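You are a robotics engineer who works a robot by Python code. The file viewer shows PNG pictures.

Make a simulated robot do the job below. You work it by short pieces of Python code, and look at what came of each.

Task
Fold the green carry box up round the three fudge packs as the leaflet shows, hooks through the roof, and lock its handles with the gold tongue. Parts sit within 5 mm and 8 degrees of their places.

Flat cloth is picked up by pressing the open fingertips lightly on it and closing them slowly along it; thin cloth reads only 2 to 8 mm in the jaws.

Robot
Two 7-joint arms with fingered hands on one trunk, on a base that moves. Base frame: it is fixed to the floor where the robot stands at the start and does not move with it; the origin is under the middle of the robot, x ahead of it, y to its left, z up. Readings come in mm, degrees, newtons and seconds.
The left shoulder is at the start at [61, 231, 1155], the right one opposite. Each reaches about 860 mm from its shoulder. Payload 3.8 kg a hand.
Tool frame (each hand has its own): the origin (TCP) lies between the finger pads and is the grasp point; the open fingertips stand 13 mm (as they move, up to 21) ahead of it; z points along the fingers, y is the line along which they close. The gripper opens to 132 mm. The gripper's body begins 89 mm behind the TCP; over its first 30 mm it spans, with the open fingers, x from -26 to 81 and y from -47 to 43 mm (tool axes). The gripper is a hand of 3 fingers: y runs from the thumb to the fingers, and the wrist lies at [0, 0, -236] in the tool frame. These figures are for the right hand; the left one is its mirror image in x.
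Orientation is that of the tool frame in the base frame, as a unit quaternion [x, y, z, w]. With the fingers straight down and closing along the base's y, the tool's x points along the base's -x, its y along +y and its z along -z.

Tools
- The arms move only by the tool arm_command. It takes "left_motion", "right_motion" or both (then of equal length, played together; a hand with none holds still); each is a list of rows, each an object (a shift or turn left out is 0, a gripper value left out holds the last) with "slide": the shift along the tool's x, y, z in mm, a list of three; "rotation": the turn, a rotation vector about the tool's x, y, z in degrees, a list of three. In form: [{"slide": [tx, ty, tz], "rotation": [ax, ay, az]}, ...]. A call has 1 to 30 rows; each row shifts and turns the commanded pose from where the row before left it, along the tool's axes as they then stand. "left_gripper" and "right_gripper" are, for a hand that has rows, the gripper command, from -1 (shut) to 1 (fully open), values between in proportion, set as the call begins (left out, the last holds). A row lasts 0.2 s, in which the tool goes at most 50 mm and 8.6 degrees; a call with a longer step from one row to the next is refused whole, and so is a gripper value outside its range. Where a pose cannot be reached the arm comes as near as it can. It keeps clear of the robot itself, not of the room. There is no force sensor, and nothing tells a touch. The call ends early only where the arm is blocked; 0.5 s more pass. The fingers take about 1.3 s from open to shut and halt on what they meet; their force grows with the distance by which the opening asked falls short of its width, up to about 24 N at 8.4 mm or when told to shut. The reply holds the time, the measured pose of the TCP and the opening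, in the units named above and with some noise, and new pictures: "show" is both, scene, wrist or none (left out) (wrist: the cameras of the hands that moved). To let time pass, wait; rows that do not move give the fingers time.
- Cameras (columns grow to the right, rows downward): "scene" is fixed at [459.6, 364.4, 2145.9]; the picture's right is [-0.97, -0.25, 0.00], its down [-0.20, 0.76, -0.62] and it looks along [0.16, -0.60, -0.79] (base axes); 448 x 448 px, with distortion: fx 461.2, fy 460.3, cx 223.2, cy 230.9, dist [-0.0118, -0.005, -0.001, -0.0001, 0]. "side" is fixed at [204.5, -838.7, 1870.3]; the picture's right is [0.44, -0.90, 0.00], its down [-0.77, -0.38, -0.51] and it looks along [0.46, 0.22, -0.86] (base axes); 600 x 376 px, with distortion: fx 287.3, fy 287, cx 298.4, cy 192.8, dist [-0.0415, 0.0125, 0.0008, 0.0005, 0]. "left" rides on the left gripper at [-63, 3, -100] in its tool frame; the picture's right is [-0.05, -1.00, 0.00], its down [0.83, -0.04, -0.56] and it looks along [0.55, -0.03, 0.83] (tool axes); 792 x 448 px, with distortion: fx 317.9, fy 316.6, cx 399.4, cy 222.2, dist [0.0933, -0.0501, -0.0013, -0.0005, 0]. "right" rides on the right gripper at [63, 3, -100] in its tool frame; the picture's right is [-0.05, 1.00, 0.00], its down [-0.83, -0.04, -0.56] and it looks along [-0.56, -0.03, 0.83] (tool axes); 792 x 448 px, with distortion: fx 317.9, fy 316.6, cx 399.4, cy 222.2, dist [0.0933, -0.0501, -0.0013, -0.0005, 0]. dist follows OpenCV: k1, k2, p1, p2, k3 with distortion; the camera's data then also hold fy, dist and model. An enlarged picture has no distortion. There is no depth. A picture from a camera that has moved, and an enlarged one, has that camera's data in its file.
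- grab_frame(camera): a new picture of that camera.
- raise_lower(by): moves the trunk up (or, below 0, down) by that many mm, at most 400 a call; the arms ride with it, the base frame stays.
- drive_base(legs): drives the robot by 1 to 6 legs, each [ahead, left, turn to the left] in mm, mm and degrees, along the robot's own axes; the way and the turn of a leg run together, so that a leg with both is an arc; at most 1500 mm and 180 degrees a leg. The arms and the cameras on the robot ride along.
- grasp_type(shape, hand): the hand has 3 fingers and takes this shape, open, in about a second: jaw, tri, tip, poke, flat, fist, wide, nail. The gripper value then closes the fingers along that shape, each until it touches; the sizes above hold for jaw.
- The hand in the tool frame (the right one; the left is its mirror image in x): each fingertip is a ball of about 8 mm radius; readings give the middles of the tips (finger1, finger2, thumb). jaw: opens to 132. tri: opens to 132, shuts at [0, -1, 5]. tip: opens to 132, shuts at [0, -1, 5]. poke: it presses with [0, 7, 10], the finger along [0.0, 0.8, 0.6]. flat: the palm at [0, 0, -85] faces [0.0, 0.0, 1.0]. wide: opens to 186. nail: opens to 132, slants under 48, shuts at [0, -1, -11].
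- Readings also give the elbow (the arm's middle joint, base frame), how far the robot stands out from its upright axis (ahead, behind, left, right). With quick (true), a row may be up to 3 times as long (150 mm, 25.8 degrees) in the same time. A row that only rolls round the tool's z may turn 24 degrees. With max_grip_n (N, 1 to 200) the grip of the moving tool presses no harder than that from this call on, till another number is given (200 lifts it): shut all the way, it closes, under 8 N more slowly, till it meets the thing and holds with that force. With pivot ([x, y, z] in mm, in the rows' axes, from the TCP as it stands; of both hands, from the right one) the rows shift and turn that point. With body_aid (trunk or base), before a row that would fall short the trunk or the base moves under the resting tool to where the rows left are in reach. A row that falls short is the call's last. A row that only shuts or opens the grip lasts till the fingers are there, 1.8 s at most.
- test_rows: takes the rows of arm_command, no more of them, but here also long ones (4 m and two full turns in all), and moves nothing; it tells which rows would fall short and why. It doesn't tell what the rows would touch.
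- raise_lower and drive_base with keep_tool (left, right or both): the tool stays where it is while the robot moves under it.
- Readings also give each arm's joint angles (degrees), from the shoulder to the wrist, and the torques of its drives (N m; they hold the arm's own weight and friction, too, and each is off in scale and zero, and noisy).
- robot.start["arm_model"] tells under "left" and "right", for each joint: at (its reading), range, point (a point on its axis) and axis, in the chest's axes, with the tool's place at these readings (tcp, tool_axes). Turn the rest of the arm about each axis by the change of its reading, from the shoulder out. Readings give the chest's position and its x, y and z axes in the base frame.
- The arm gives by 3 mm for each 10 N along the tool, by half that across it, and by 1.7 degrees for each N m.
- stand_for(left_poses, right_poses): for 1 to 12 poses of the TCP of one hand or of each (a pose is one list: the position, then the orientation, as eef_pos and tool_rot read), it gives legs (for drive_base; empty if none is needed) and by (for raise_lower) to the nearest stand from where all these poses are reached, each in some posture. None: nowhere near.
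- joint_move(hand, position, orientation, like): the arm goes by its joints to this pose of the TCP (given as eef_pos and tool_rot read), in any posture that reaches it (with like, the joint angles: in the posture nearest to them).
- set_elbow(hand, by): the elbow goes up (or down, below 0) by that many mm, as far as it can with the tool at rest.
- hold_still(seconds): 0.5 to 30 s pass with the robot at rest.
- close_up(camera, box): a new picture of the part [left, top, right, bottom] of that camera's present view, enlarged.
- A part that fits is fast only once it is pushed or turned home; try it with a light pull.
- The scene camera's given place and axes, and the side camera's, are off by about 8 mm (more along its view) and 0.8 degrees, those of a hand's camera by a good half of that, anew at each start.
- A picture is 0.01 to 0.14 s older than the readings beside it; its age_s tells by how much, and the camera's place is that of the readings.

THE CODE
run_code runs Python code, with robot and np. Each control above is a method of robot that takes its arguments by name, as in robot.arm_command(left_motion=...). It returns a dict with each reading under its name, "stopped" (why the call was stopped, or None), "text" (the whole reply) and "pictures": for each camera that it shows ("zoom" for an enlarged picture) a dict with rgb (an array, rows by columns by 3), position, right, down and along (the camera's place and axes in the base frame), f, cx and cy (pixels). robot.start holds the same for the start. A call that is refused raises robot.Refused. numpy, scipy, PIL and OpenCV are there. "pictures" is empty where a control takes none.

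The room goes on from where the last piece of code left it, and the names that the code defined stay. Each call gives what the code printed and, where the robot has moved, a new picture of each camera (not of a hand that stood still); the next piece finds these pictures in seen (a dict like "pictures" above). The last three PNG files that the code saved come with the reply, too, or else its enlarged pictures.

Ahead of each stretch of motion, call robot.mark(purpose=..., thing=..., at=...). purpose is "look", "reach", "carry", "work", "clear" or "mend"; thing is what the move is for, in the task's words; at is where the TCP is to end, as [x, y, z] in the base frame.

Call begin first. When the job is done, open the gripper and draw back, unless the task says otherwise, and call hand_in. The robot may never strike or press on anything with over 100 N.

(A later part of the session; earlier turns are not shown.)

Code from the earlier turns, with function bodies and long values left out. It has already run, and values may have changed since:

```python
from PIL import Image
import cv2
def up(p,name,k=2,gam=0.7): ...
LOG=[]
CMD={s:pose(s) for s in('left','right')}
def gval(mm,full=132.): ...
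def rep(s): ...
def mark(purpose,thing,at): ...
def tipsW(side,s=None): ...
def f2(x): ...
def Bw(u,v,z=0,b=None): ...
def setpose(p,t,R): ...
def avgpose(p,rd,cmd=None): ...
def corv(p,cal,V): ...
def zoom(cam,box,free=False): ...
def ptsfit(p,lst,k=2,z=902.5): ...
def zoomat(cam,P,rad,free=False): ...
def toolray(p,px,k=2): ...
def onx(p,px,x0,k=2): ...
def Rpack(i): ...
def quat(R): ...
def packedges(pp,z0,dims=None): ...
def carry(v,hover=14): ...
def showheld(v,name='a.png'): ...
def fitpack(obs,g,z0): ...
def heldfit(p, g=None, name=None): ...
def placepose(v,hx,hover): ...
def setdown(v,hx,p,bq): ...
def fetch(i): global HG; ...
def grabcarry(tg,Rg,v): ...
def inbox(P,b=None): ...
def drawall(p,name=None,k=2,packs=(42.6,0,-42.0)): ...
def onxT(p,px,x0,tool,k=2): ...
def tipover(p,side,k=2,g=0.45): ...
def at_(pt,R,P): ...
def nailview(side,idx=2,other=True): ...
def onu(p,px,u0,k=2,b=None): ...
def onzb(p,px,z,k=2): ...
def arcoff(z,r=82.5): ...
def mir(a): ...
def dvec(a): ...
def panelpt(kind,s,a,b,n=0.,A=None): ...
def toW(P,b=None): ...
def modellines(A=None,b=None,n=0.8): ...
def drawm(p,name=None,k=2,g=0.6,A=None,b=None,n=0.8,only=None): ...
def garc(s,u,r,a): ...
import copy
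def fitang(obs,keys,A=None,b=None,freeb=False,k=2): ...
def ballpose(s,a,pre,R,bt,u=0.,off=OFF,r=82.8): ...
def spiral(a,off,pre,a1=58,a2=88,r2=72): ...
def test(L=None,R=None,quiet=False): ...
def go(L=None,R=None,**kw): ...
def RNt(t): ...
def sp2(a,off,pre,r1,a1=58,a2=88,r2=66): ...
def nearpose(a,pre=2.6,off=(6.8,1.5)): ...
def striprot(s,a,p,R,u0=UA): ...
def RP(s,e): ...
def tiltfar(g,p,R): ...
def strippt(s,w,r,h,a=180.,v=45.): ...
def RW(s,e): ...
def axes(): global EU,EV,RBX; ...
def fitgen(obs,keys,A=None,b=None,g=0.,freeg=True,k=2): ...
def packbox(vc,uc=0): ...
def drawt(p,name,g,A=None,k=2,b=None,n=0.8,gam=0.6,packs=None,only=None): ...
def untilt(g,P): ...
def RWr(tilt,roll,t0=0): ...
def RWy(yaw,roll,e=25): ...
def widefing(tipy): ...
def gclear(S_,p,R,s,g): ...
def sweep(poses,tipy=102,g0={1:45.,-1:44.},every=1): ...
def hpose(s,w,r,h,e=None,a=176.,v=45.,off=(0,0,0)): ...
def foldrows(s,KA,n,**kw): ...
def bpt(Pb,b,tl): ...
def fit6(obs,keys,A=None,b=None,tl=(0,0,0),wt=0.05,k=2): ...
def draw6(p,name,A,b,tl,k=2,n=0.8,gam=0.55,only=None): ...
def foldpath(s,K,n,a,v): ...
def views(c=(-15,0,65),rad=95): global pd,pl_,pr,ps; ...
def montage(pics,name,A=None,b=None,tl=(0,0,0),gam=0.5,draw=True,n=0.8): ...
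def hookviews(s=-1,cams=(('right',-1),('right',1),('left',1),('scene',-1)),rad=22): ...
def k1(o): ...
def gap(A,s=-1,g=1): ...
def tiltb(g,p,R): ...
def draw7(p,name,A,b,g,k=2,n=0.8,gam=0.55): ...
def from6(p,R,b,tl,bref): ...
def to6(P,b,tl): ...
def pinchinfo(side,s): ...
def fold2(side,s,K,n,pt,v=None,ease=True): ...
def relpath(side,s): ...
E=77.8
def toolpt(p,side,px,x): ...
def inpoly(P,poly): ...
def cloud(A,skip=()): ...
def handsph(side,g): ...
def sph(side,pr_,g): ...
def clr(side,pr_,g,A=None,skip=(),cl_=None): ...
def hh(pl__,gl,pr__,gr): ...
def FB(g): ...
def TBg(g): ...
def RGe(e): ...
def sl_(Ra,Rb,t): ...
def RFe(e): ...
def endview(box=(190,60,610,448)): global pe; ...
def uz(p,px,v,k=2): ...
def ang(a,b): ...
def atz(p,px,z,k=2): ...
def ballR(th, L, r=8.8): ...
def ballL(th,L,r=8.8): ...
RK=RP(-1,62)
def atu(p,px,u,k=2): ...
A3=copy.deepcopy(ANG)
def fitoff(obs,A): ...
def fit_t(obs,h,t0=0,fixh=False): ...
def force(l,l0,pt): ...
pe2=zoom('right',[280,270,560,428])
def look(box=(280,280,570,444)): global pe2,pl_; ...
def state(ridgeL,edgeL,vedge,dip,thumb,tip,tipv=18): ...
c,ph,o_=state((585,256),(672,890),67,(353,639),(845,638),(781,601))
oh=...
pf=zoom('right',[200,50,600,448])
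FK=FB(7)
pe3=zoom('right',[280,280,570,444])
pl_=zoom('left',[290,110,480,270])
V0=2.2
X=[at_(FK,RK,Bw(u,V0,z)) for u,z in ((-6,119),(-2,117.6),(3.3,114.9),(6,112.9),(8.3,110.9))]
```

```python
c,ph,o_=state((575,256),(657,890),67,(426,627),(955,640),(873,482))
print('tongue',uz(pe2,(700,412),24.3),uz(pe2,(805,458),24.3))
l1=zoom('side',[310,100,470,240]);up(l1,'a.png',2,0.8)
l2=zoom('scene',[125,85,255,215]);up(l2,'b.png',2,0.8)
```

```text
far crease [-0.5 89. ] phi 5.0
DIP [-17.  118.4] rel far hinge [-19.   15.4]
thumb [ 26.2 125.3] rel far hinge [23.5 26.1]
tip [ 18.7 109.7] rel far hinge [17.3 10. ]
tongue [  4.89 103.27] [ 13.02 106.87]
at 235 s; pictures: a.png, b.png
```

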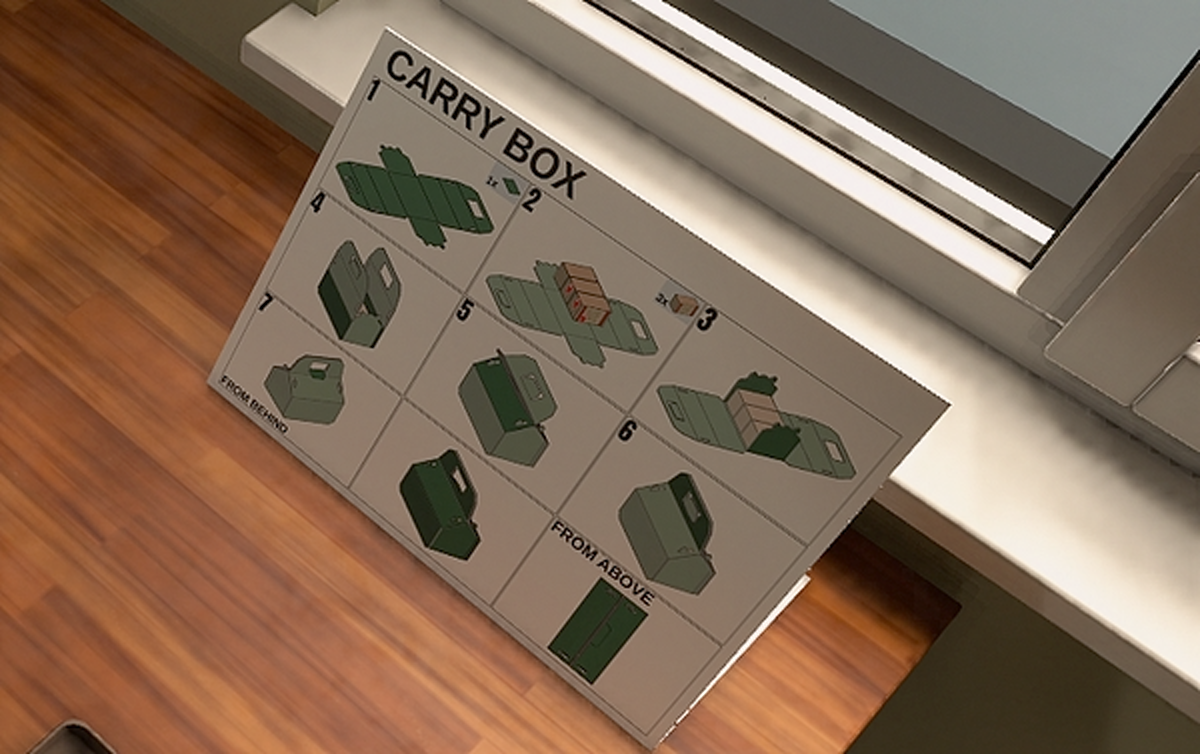

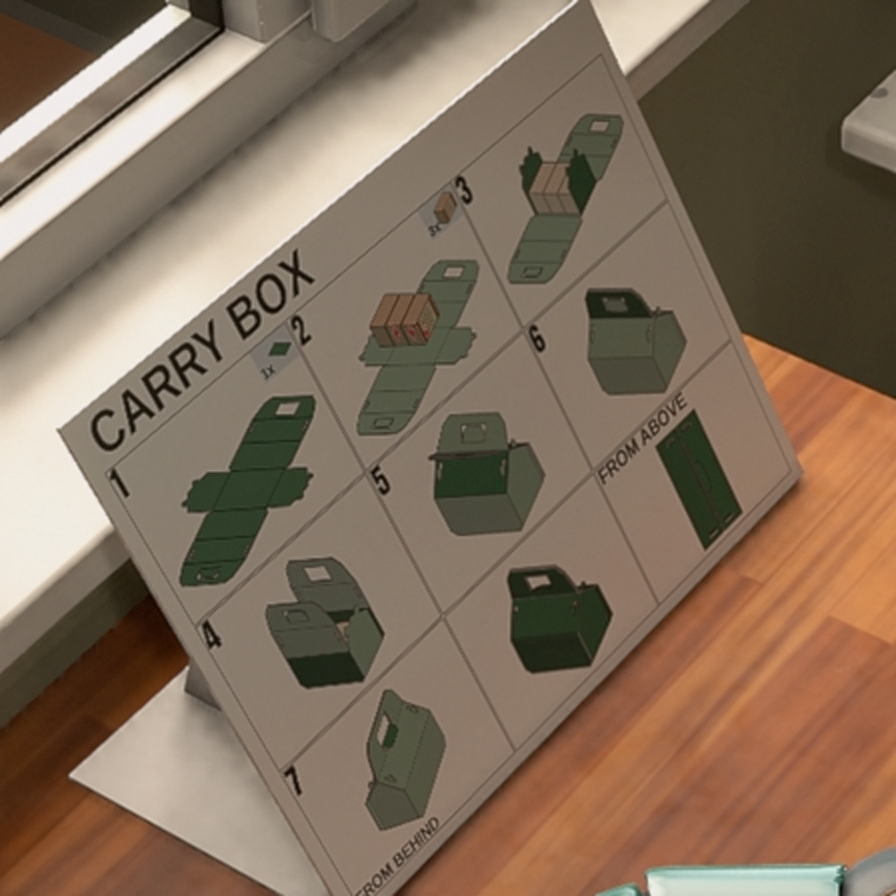

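```python
print(l1['rgb'].shape,l2['rgb'].shape)
def sub(l,box,k=2):  # centre of a part of picture l in the full view
    pass
z7=zoom('side',[335,160,375,185]);up(z7,'a.png',2,0.6)
za=zoom('side',[382,204,426,232]);up(za,'b.png',2,0.5)
s7=zoom('scene',[171,183,195,207]);sa=zoom('scene',[215,143,239,167]);montage([s7,sa],'c.png',draw=False,gam=.5);Image.open('c.png').resize((1792,896),Image.BICUBIC).save('c.png')
```

```text
(377, 600, 3) (448, 448, 3)
at 235 s; pictures: a.png, b.png, c.png
```

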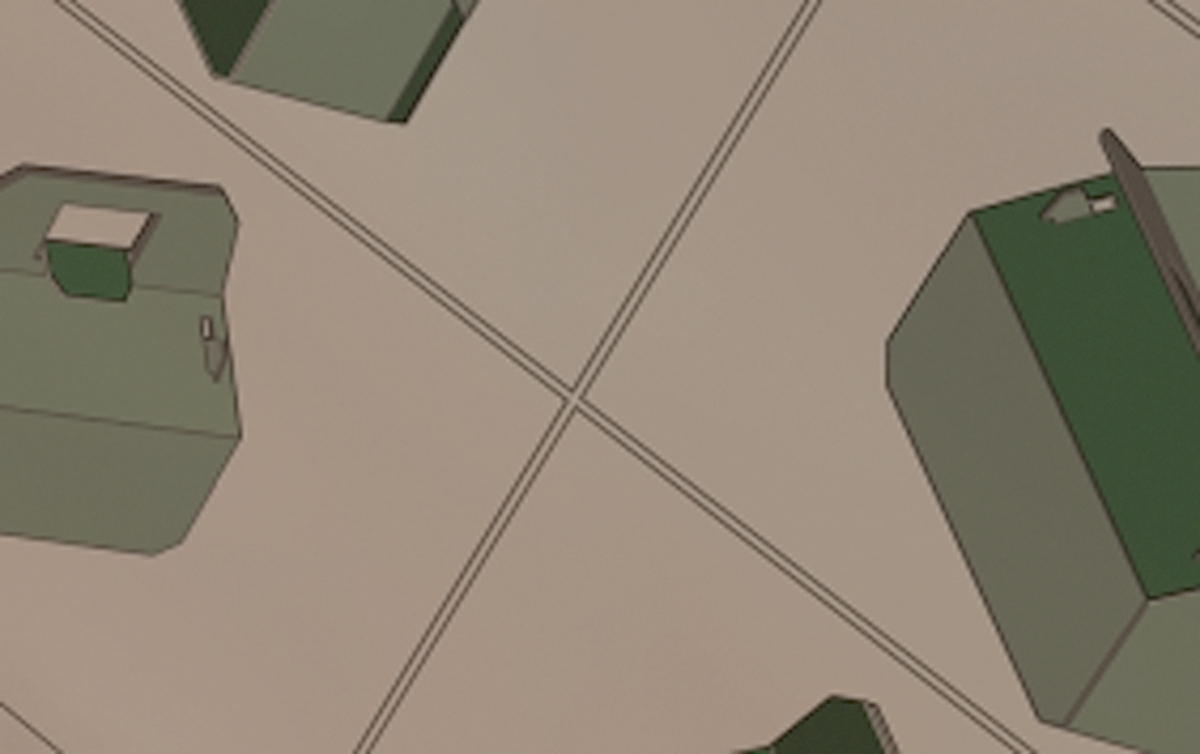

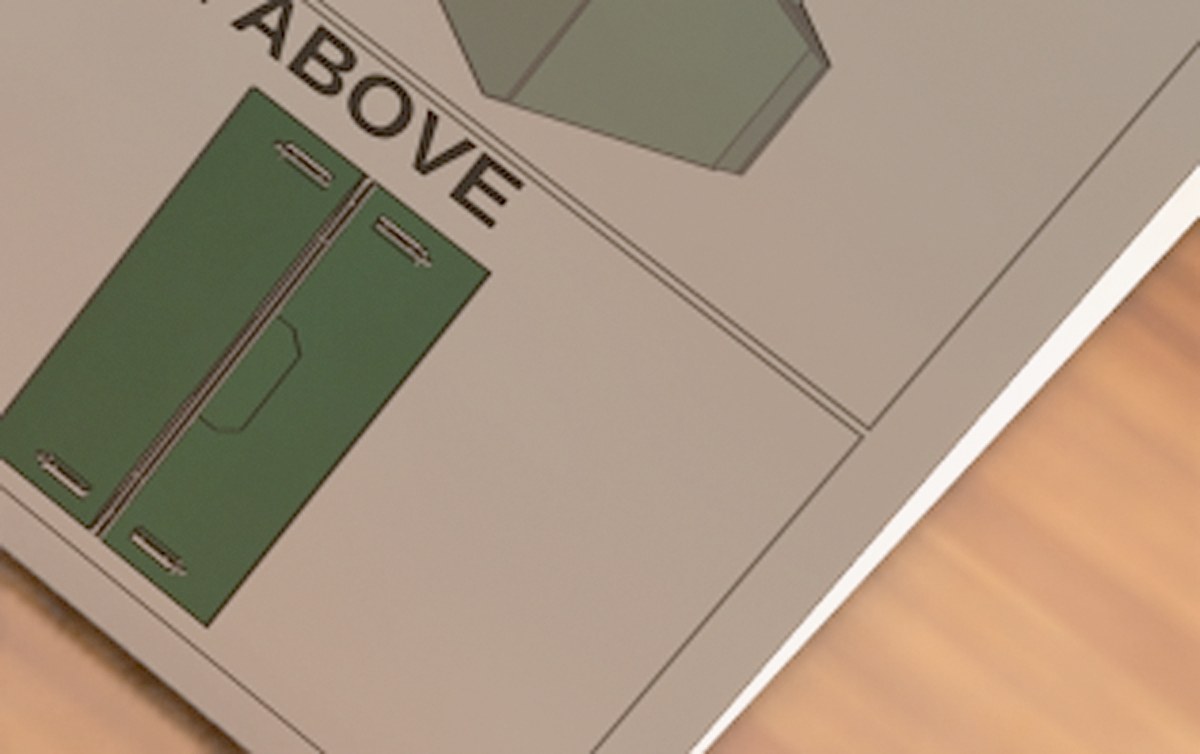

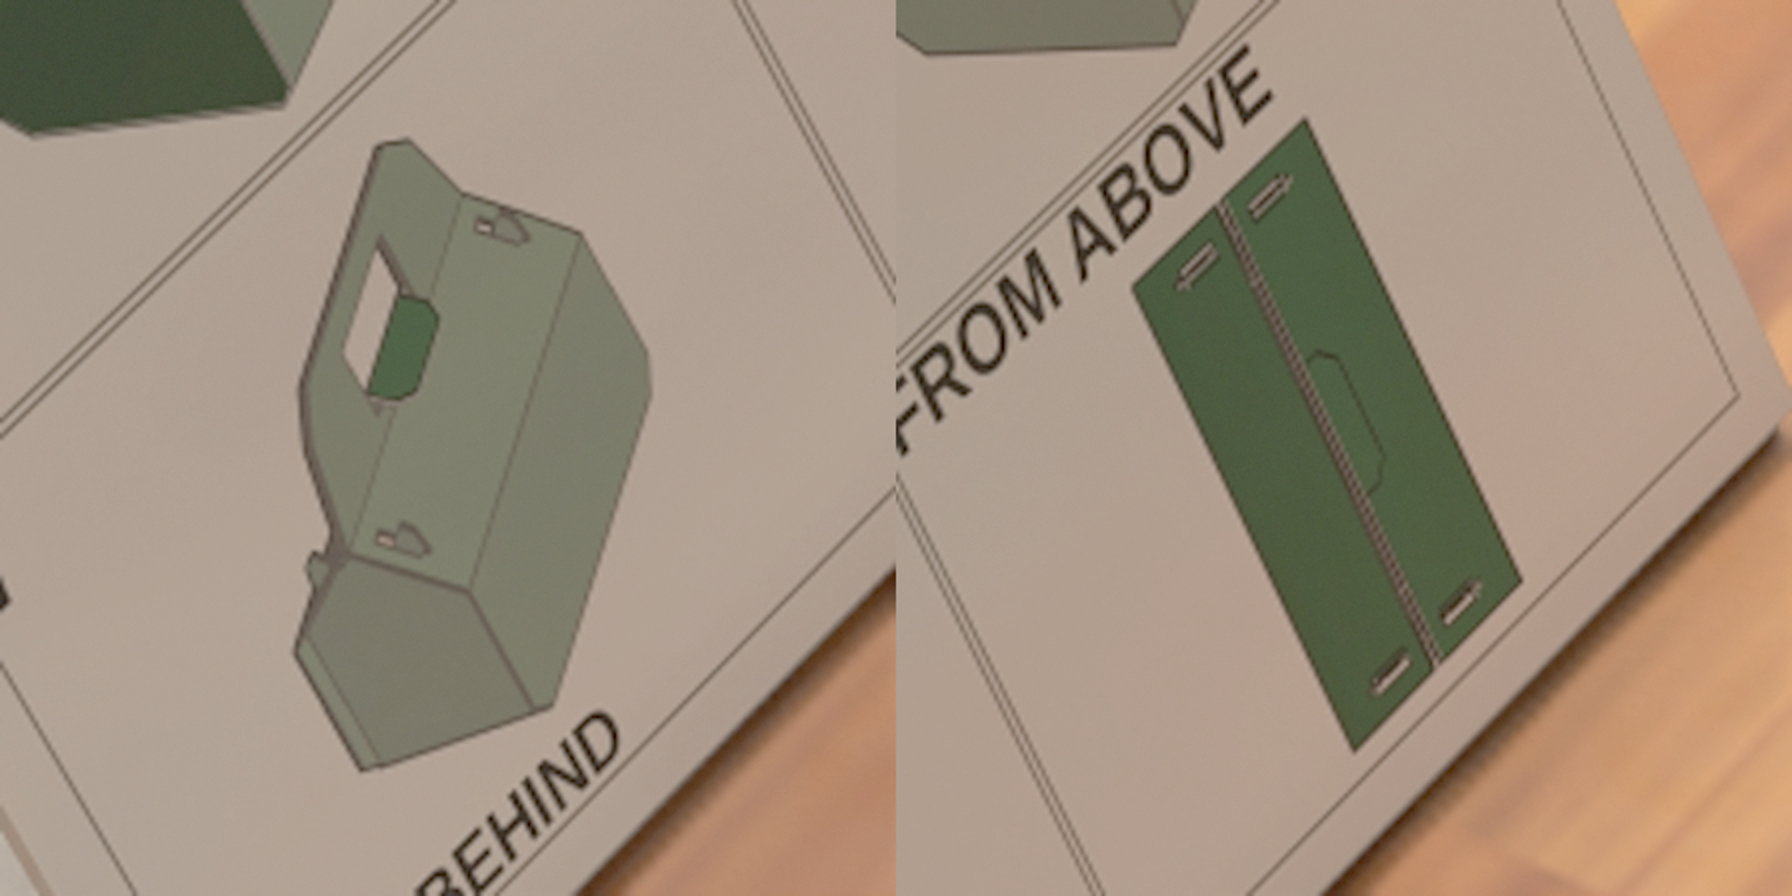

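```python
H=cv2.getPerspectiveTransform(np.float32([(1306,119),(1133,288),(1355,751),(1522,579)]),np.float32([(43.1,77.8),(-43.1,77.8),(-43.1,-77.8),(43.1,-77.8)]))
print(cv2.perspectiveTransform(np.float32([[(1336,357),(1385,460),(1318,351),(1380,484),(1223,202),(1437,664)]]),H).round(1))
H=cv2.getPerspectiveTransform(np.float32([(490,271),(252,88),(-22,441),(208,626)]),np.float32([(43.1,77.8),(-43.1,77.8),(-43.1,-77.8),(43.1,-77.8)]))
print(cv2.perspectiveTransform(np.float32([[(300,354),(243,429),(295,329),(218,431),(369,178),(97,532)]]),H).round(1))
P3=[(1.9,-77.8,88.3),(1.9,77.8,88.3),(43.1,-77.8,60.6),(43.1,77.8,60.6),(-43.1,-77.8,60.6),(0,52,134.6),(1.9,65.9,122.4),(0,-52,134.6),(0,-65.9,122.4),(-1.9,22.3,100.8),(-1.9,-22.3,100.8)]
p2=[(349,551),(462,194),(469,592),(581,233),(295,651),(377,146),(409,141),(301,385),(305,452),(399,295),(368,396)]
M=np.linalg.lstsq(np.c_[P3,np.ones(len(P3))],np.array(p2,float),rcond=None)[0];print((np.c_[P3,np.ones(len(P3))]@M-p2).round(1).tolist())
for t in range(95,141,5):
    A=copy.deepcopy(A3);A['t']=t
    Q=panelpt('tongue',-1,[178.5,184.5,184.5,178.5],[22.3,16.3,-16.3,-22.3],-.4,A)
    e=np.c_[Q,np.ones(4)]@M-[(424,300),(439,320),(417,390),(398,401)]
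    print(t,Q[1].round(1),e.mean(0).round(1),np.sqrt((e**2).mean()).round(1))
```

```text
[[[ 14.7  16.8]
  [ 14.8 -18.1]
  [  9.5  22.2]
  [  9.2 -22.4]
  [  1.1  77.4]
  [ -0.6 -77.2]]]
[[[ 15.3  15.8]
  [ 15.8 -16.7]
  [  9.7  21.5]
  [ 10.5 -22.6]
  [ -0.4  77.8]
  [  1.  -76.5]]]
[[-0.4, 3.0], [0.7, 0.1], [-0.7, -0.2], [1.4, -1.1], [0.9, -1.3], [0.6, -0.3], [-0.9, 0.1], [0.4, 1.3], [2.6, -4.8], [-1.4, 0.5], [-3.1, 2.7]]
95 [18.  16.3 99.1] [ -2.6 -13.6] 10.5
100 [17.8 16.3 97.5] [ -1.  -10.2] 8.0
105 [17.5 16.3 95.8] [ 0.3 -6.8] 5.7
110 [17.  16.3 94.2] [ 1.3 -3.4] 3.8
115 [16.4 16.3 92.7] [2.1 0.1] 3.0
120 [15.6 16.3 91.2] [2.5 3.5] 3.9
125 [14.8 16.3 89.8] [2.7 6.8] 5.7
130 [13.8 16.3 88.4] [ 2.6 10. ] 7.7
135 [12.7 16.3 87.2] [ 2.2 13.2] 9.8
140 [11.5 16.3 86. ] [ 1.4 16.1] 11.8
at 235 s; pictures: none, as the robot has not moved
```

```python
T6=TBg(16);R78=RP(-1,78)
way=[((26,127.5),0),((20,129),0),((16.5,128.5),.15),((14,124),.55),((12.7,119.5),1),((13,115),1),((13.6,110.5),1),((14,106.5),1),((14,103.5),1),((14,101.3),1)]
X=[at_(T6,sl_(RK,R78,t) ,Bw(u,V0,z)) for (u,z),t in way]
for x in X: print(inbox(x[0]+x[1]@FB(16)).round(1),hh(x,16,CMD['right'],82)[0],end=' | ')
mark('work','gold tongue',X[-1][0])
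r=go(L=X,gl=gval(17))
f0=[12.6,4.3,4.8,-3.1,0.15,-0.45,0]
look()
```

```text
[ -2.7   2.2 111.1] 62.3 | [ -8.7   2.2 112.6] 64.3 | [-12.8   2.2 113.3] 65.1 | [-16.8   2.2 112.2] 64.2 | [-19.4   2.2 111.7] 63.3 | [-19.1   2.2 107.2] 61.5 | [-18.5   2.2 102.7] 59.7 | [-18.1   2.2  98.7] 58.3 | [-18.1   2.2  95.7] 57.3 | [-18.1   2.2  93.5] 55.8 | left t 237.2 T [ 133.3   54.  1006.2] err [ 2.2 -0.2  1.8] roterr [-0.3 -0.3  0.4] w 17.7 tips [[-11.8, 17.2, 4.9], [11.7, 16.8, 5.2], [-0.4, -17.4, 3.0]]
   q [142.3, 46.9, -103.7, 106.8, -54.6, 57.9, -19.2] tau [9.89, 3.45, 2.79, -1.86, -0.2, 0.39, 0.03] chest [253.5, -107.2, 1126.2]
tips [[-19.1, 16.1, 95.1], [-18.5, -7.4, 94.8], [14.3, 4.9, 104.3]] F [-2.5 -0.  -5.8] Rtips [[47.8, 67.6, 35.0], [47.1, 49.1, 51.0], [-51.0, 58.2, 43.0]]
at 237 s; pictures: scene, left, side, a.png, c.png
```

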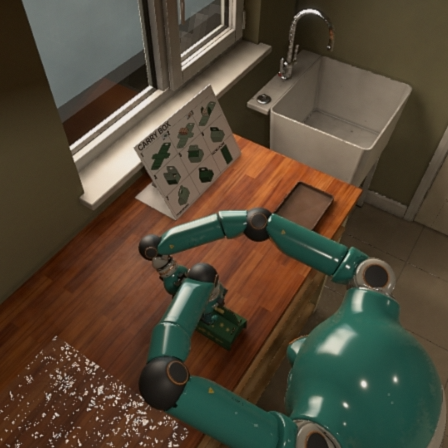

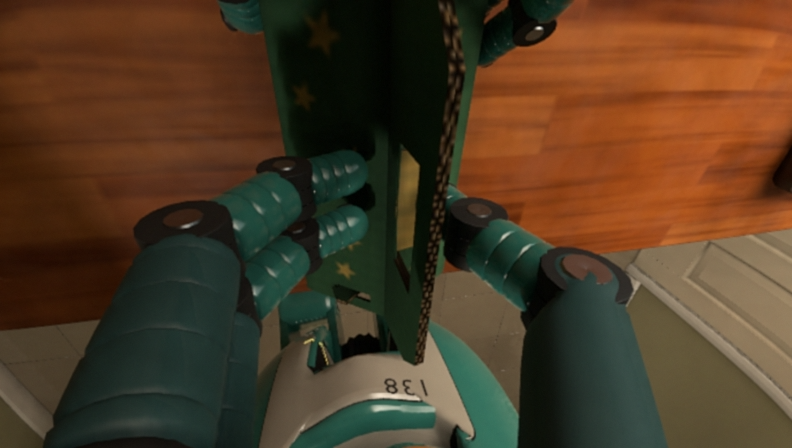

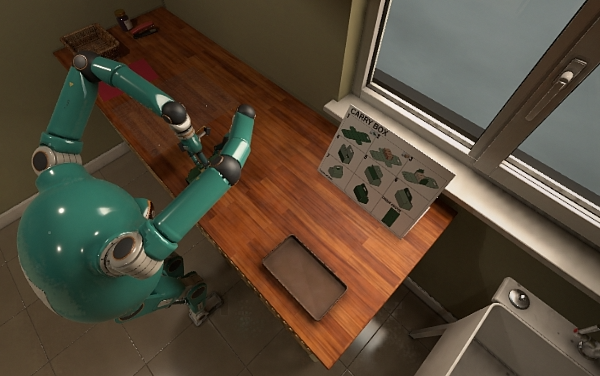

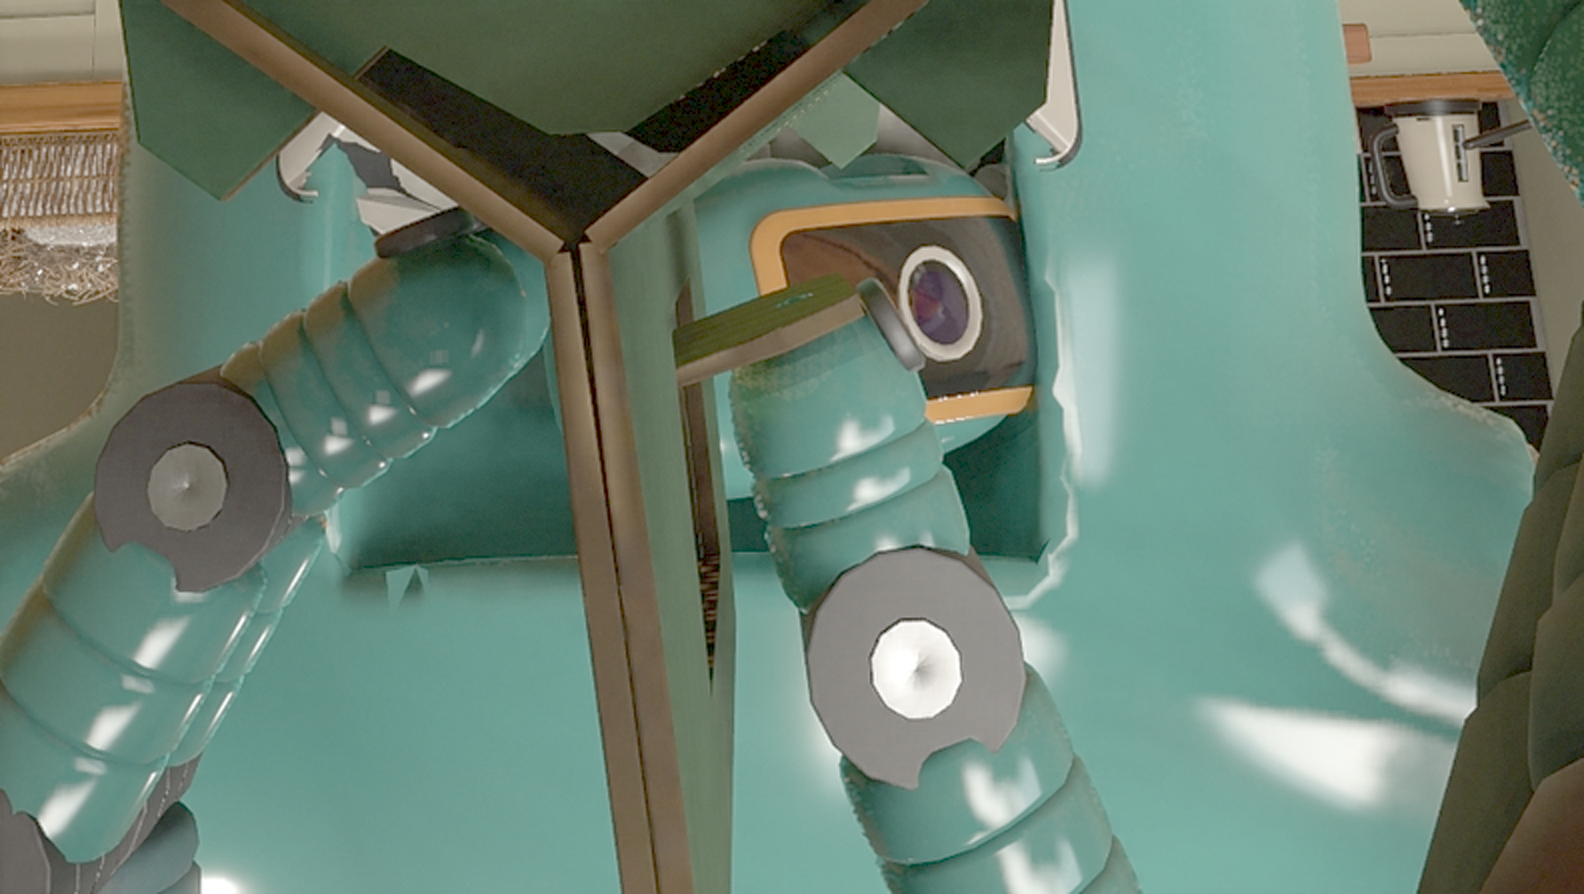

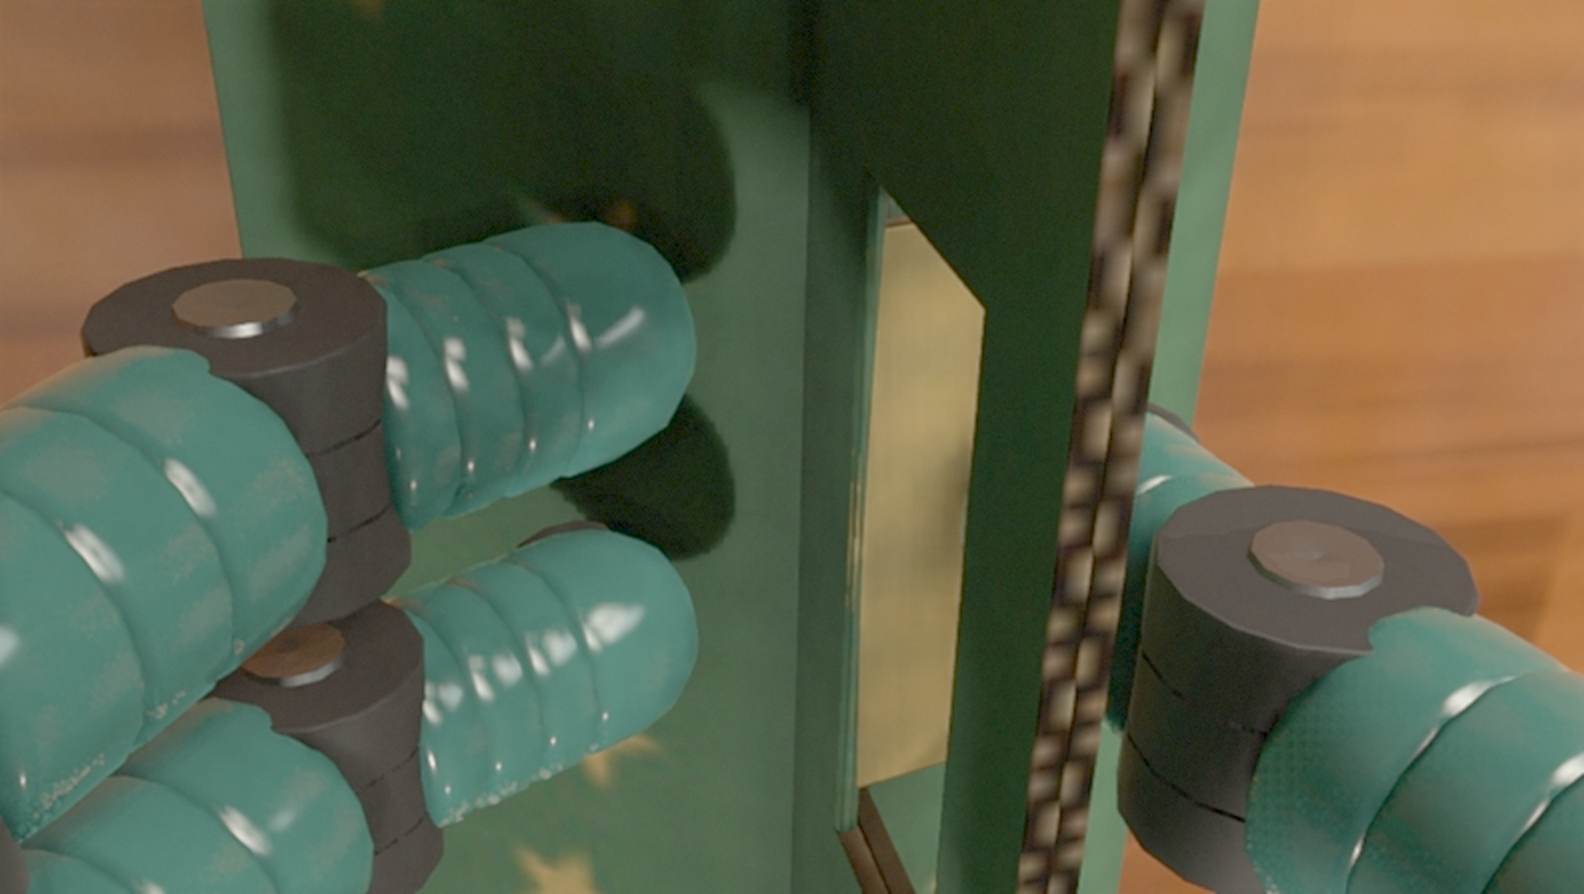

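```python
c,ph,o_=state((560,254),(637,890),67,None,(828,385),(861,304))
t0,t1=uz(pe2,(682,376),24.3),uz(pe2,(778,345),24.3);print(t0,t1,'world',ang(t0,t1),'via tip',ang(t0,o_['tip']))
print('hole',uz(pe2,(678,303),28),uz(pe2,(712,690),28))
```

```text
far crease [-2.  88.3] phi 3.8
thumb [ 15.1 103.8] rel far hinge [16.   4.2]
tip [17.5 95.8] rel far hinge [19.  -3.6]
[  2.48 100.18] [10.28 98.15] world 104.6 via tip 106.4
hole [ 2.53 94.39] [  3.83 121.84]
at 237 s; pictures: none, as the robot has not moved
```

```python
R81=RP(-1,81)
X=[at_(T6,sl_(R78,R81,t),Bw(u,V0,z)) for (u,z),t in (((13.1,99.3),.45),((12.2,97.6),.85),((11.8,96.9),1))]
r=go(L=X)
look()
```

```text
left t 238.4 T [ 132.    56.9 1003.1] err [0.8 0.5 2.2] roterr [-0.3 -0.1  0.2] w 18.3 tips [[-11.8, 17.2, 4.9], [11.7, 16.8, 5.2], [-0.4, -17.4, 3.0]]
   q [143.0, 44.9, -104.2, 105.3, -54.5, 60.3, -18.8] tau [9.66, 4.22, 1.82, -2.4, -0.42, 0.85, -0.03] chest [253.4, -107.3, 1126.2]
tips [[-22.3, 14.8, 92.8], [-21.8, -8.7, 92.5], [11.6, 3.5, 100.3]] F [-5.1  0.8 -5.6] Rtips [[48.6, 68.0, 34.6], [47.9, 49.5, 50.6], [-50.2, 58.6, 42.6]]
at 238 s; pictures: scene, left, side, a.png, c.png
```

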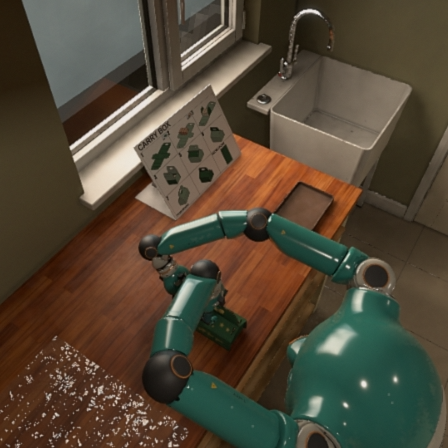

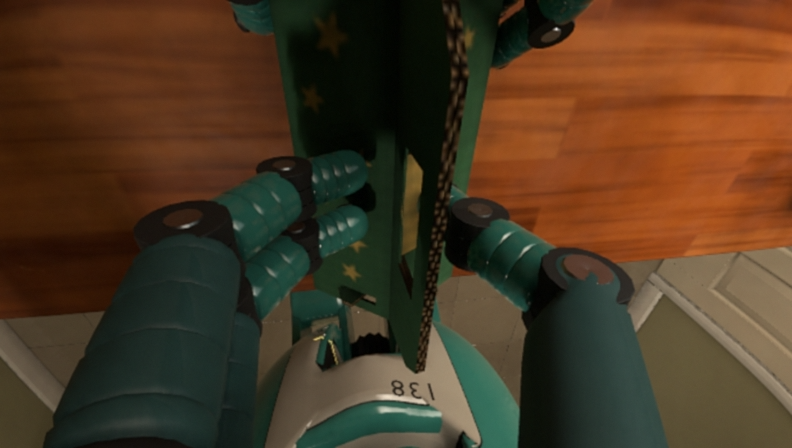

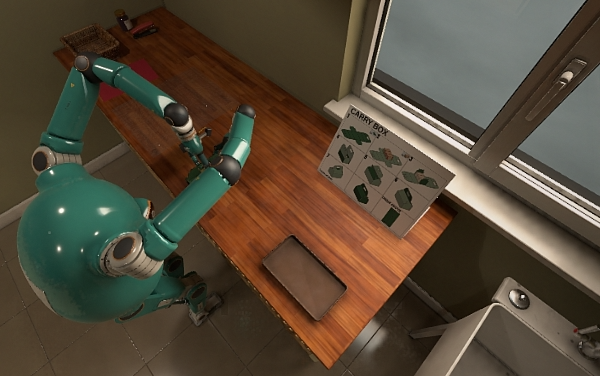

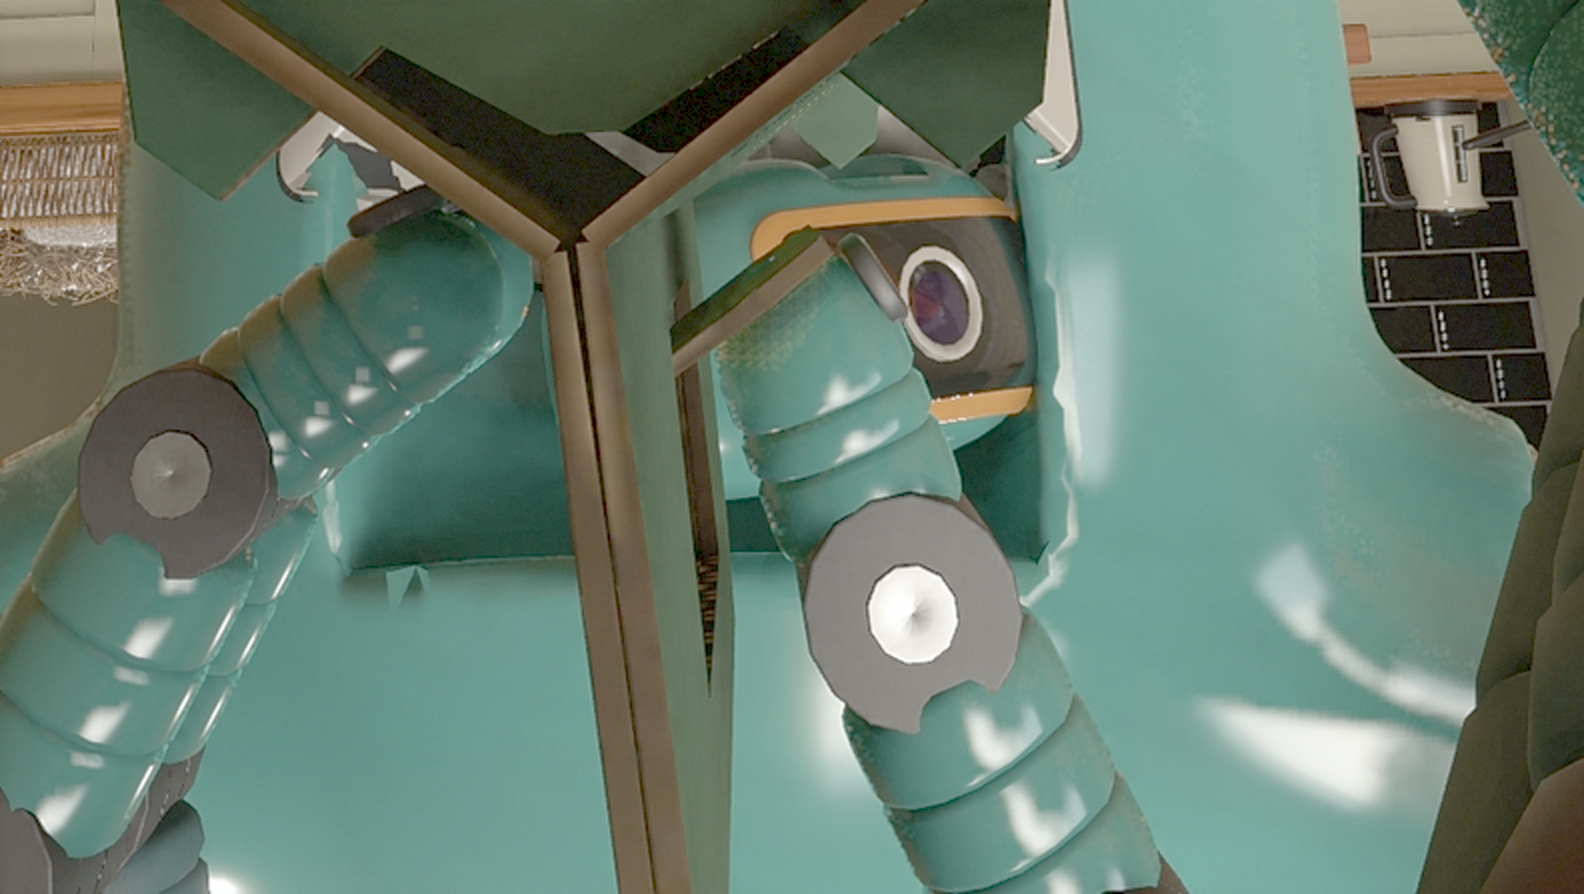

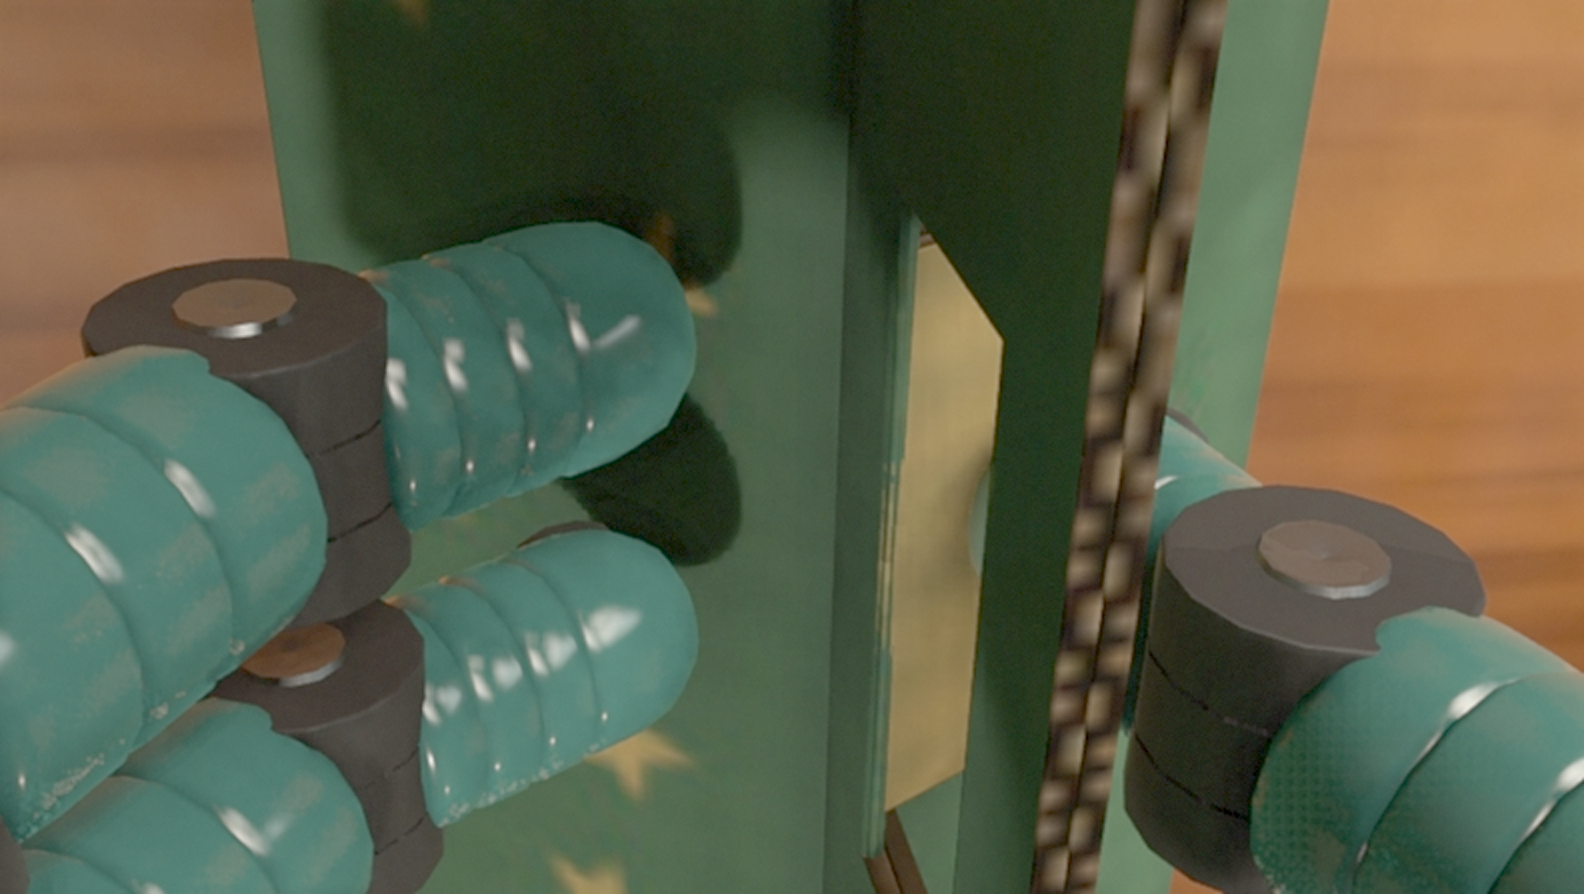

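```python
c,ph,o_=state((556,254),(637,890),67,None,None,(828,245))
t0,t1=uz(pe2,(678,362),24.3),uz(pe2,(765,296),24.3);print(t0,t1,'world',ang(t0,t1),'via tip',ang(t0,o_['tip']))
X=[at_(T6,sl_(R81,R78,t),Bw(u,V0,z)) for (u,z),t in (((14,103),0),((15.5,113),.4),((15.5,123),.8),((14.5,129.5),1))]
mark('mend','handles of the carry box',X[-1][0])
r=go(L=X)
look((280,270,570,434))
```

```text
far crease [-1.7 88. ] phi 4.2
tip [15.6 90.7] rel far hinge [17.1 -8.5]
[ 2.7 98.9] [ 9.95 94.16] world 123.2 via tip 122.4
left t 239.6 T [ 130.3   55.9 1032.9] err [-0.8  2.1  0.3] roterr [-0.5 -0.1  0.3] w 16.5 tips [[-11.8, 17.2, 4.9], [11.7, 16.8, 5.2], [0.0, -16.5, 4.8]]
   q [142.5, 47.5, -101.8, 104.8, -52.3, 61.2, -20.7] tau [12.32, 5.75, 4.95, -4.07, 0.14, -0.29, -0.01] chest [252.2, -106.3, 1130.5]
tips [[-20.9, 13.1, 121.7], [-20.3, -10.4, 121.5], [12.1, 1.5, 129.1]] F [-1.3  0.5  1.9] Rtips [[48.2, 68.0, 34.7], [47.5, 49.5, 50.7], [-50.6, 58.6, 42.9]]
at 240 s; pictures: scene, left, side, a.png, c.png
```

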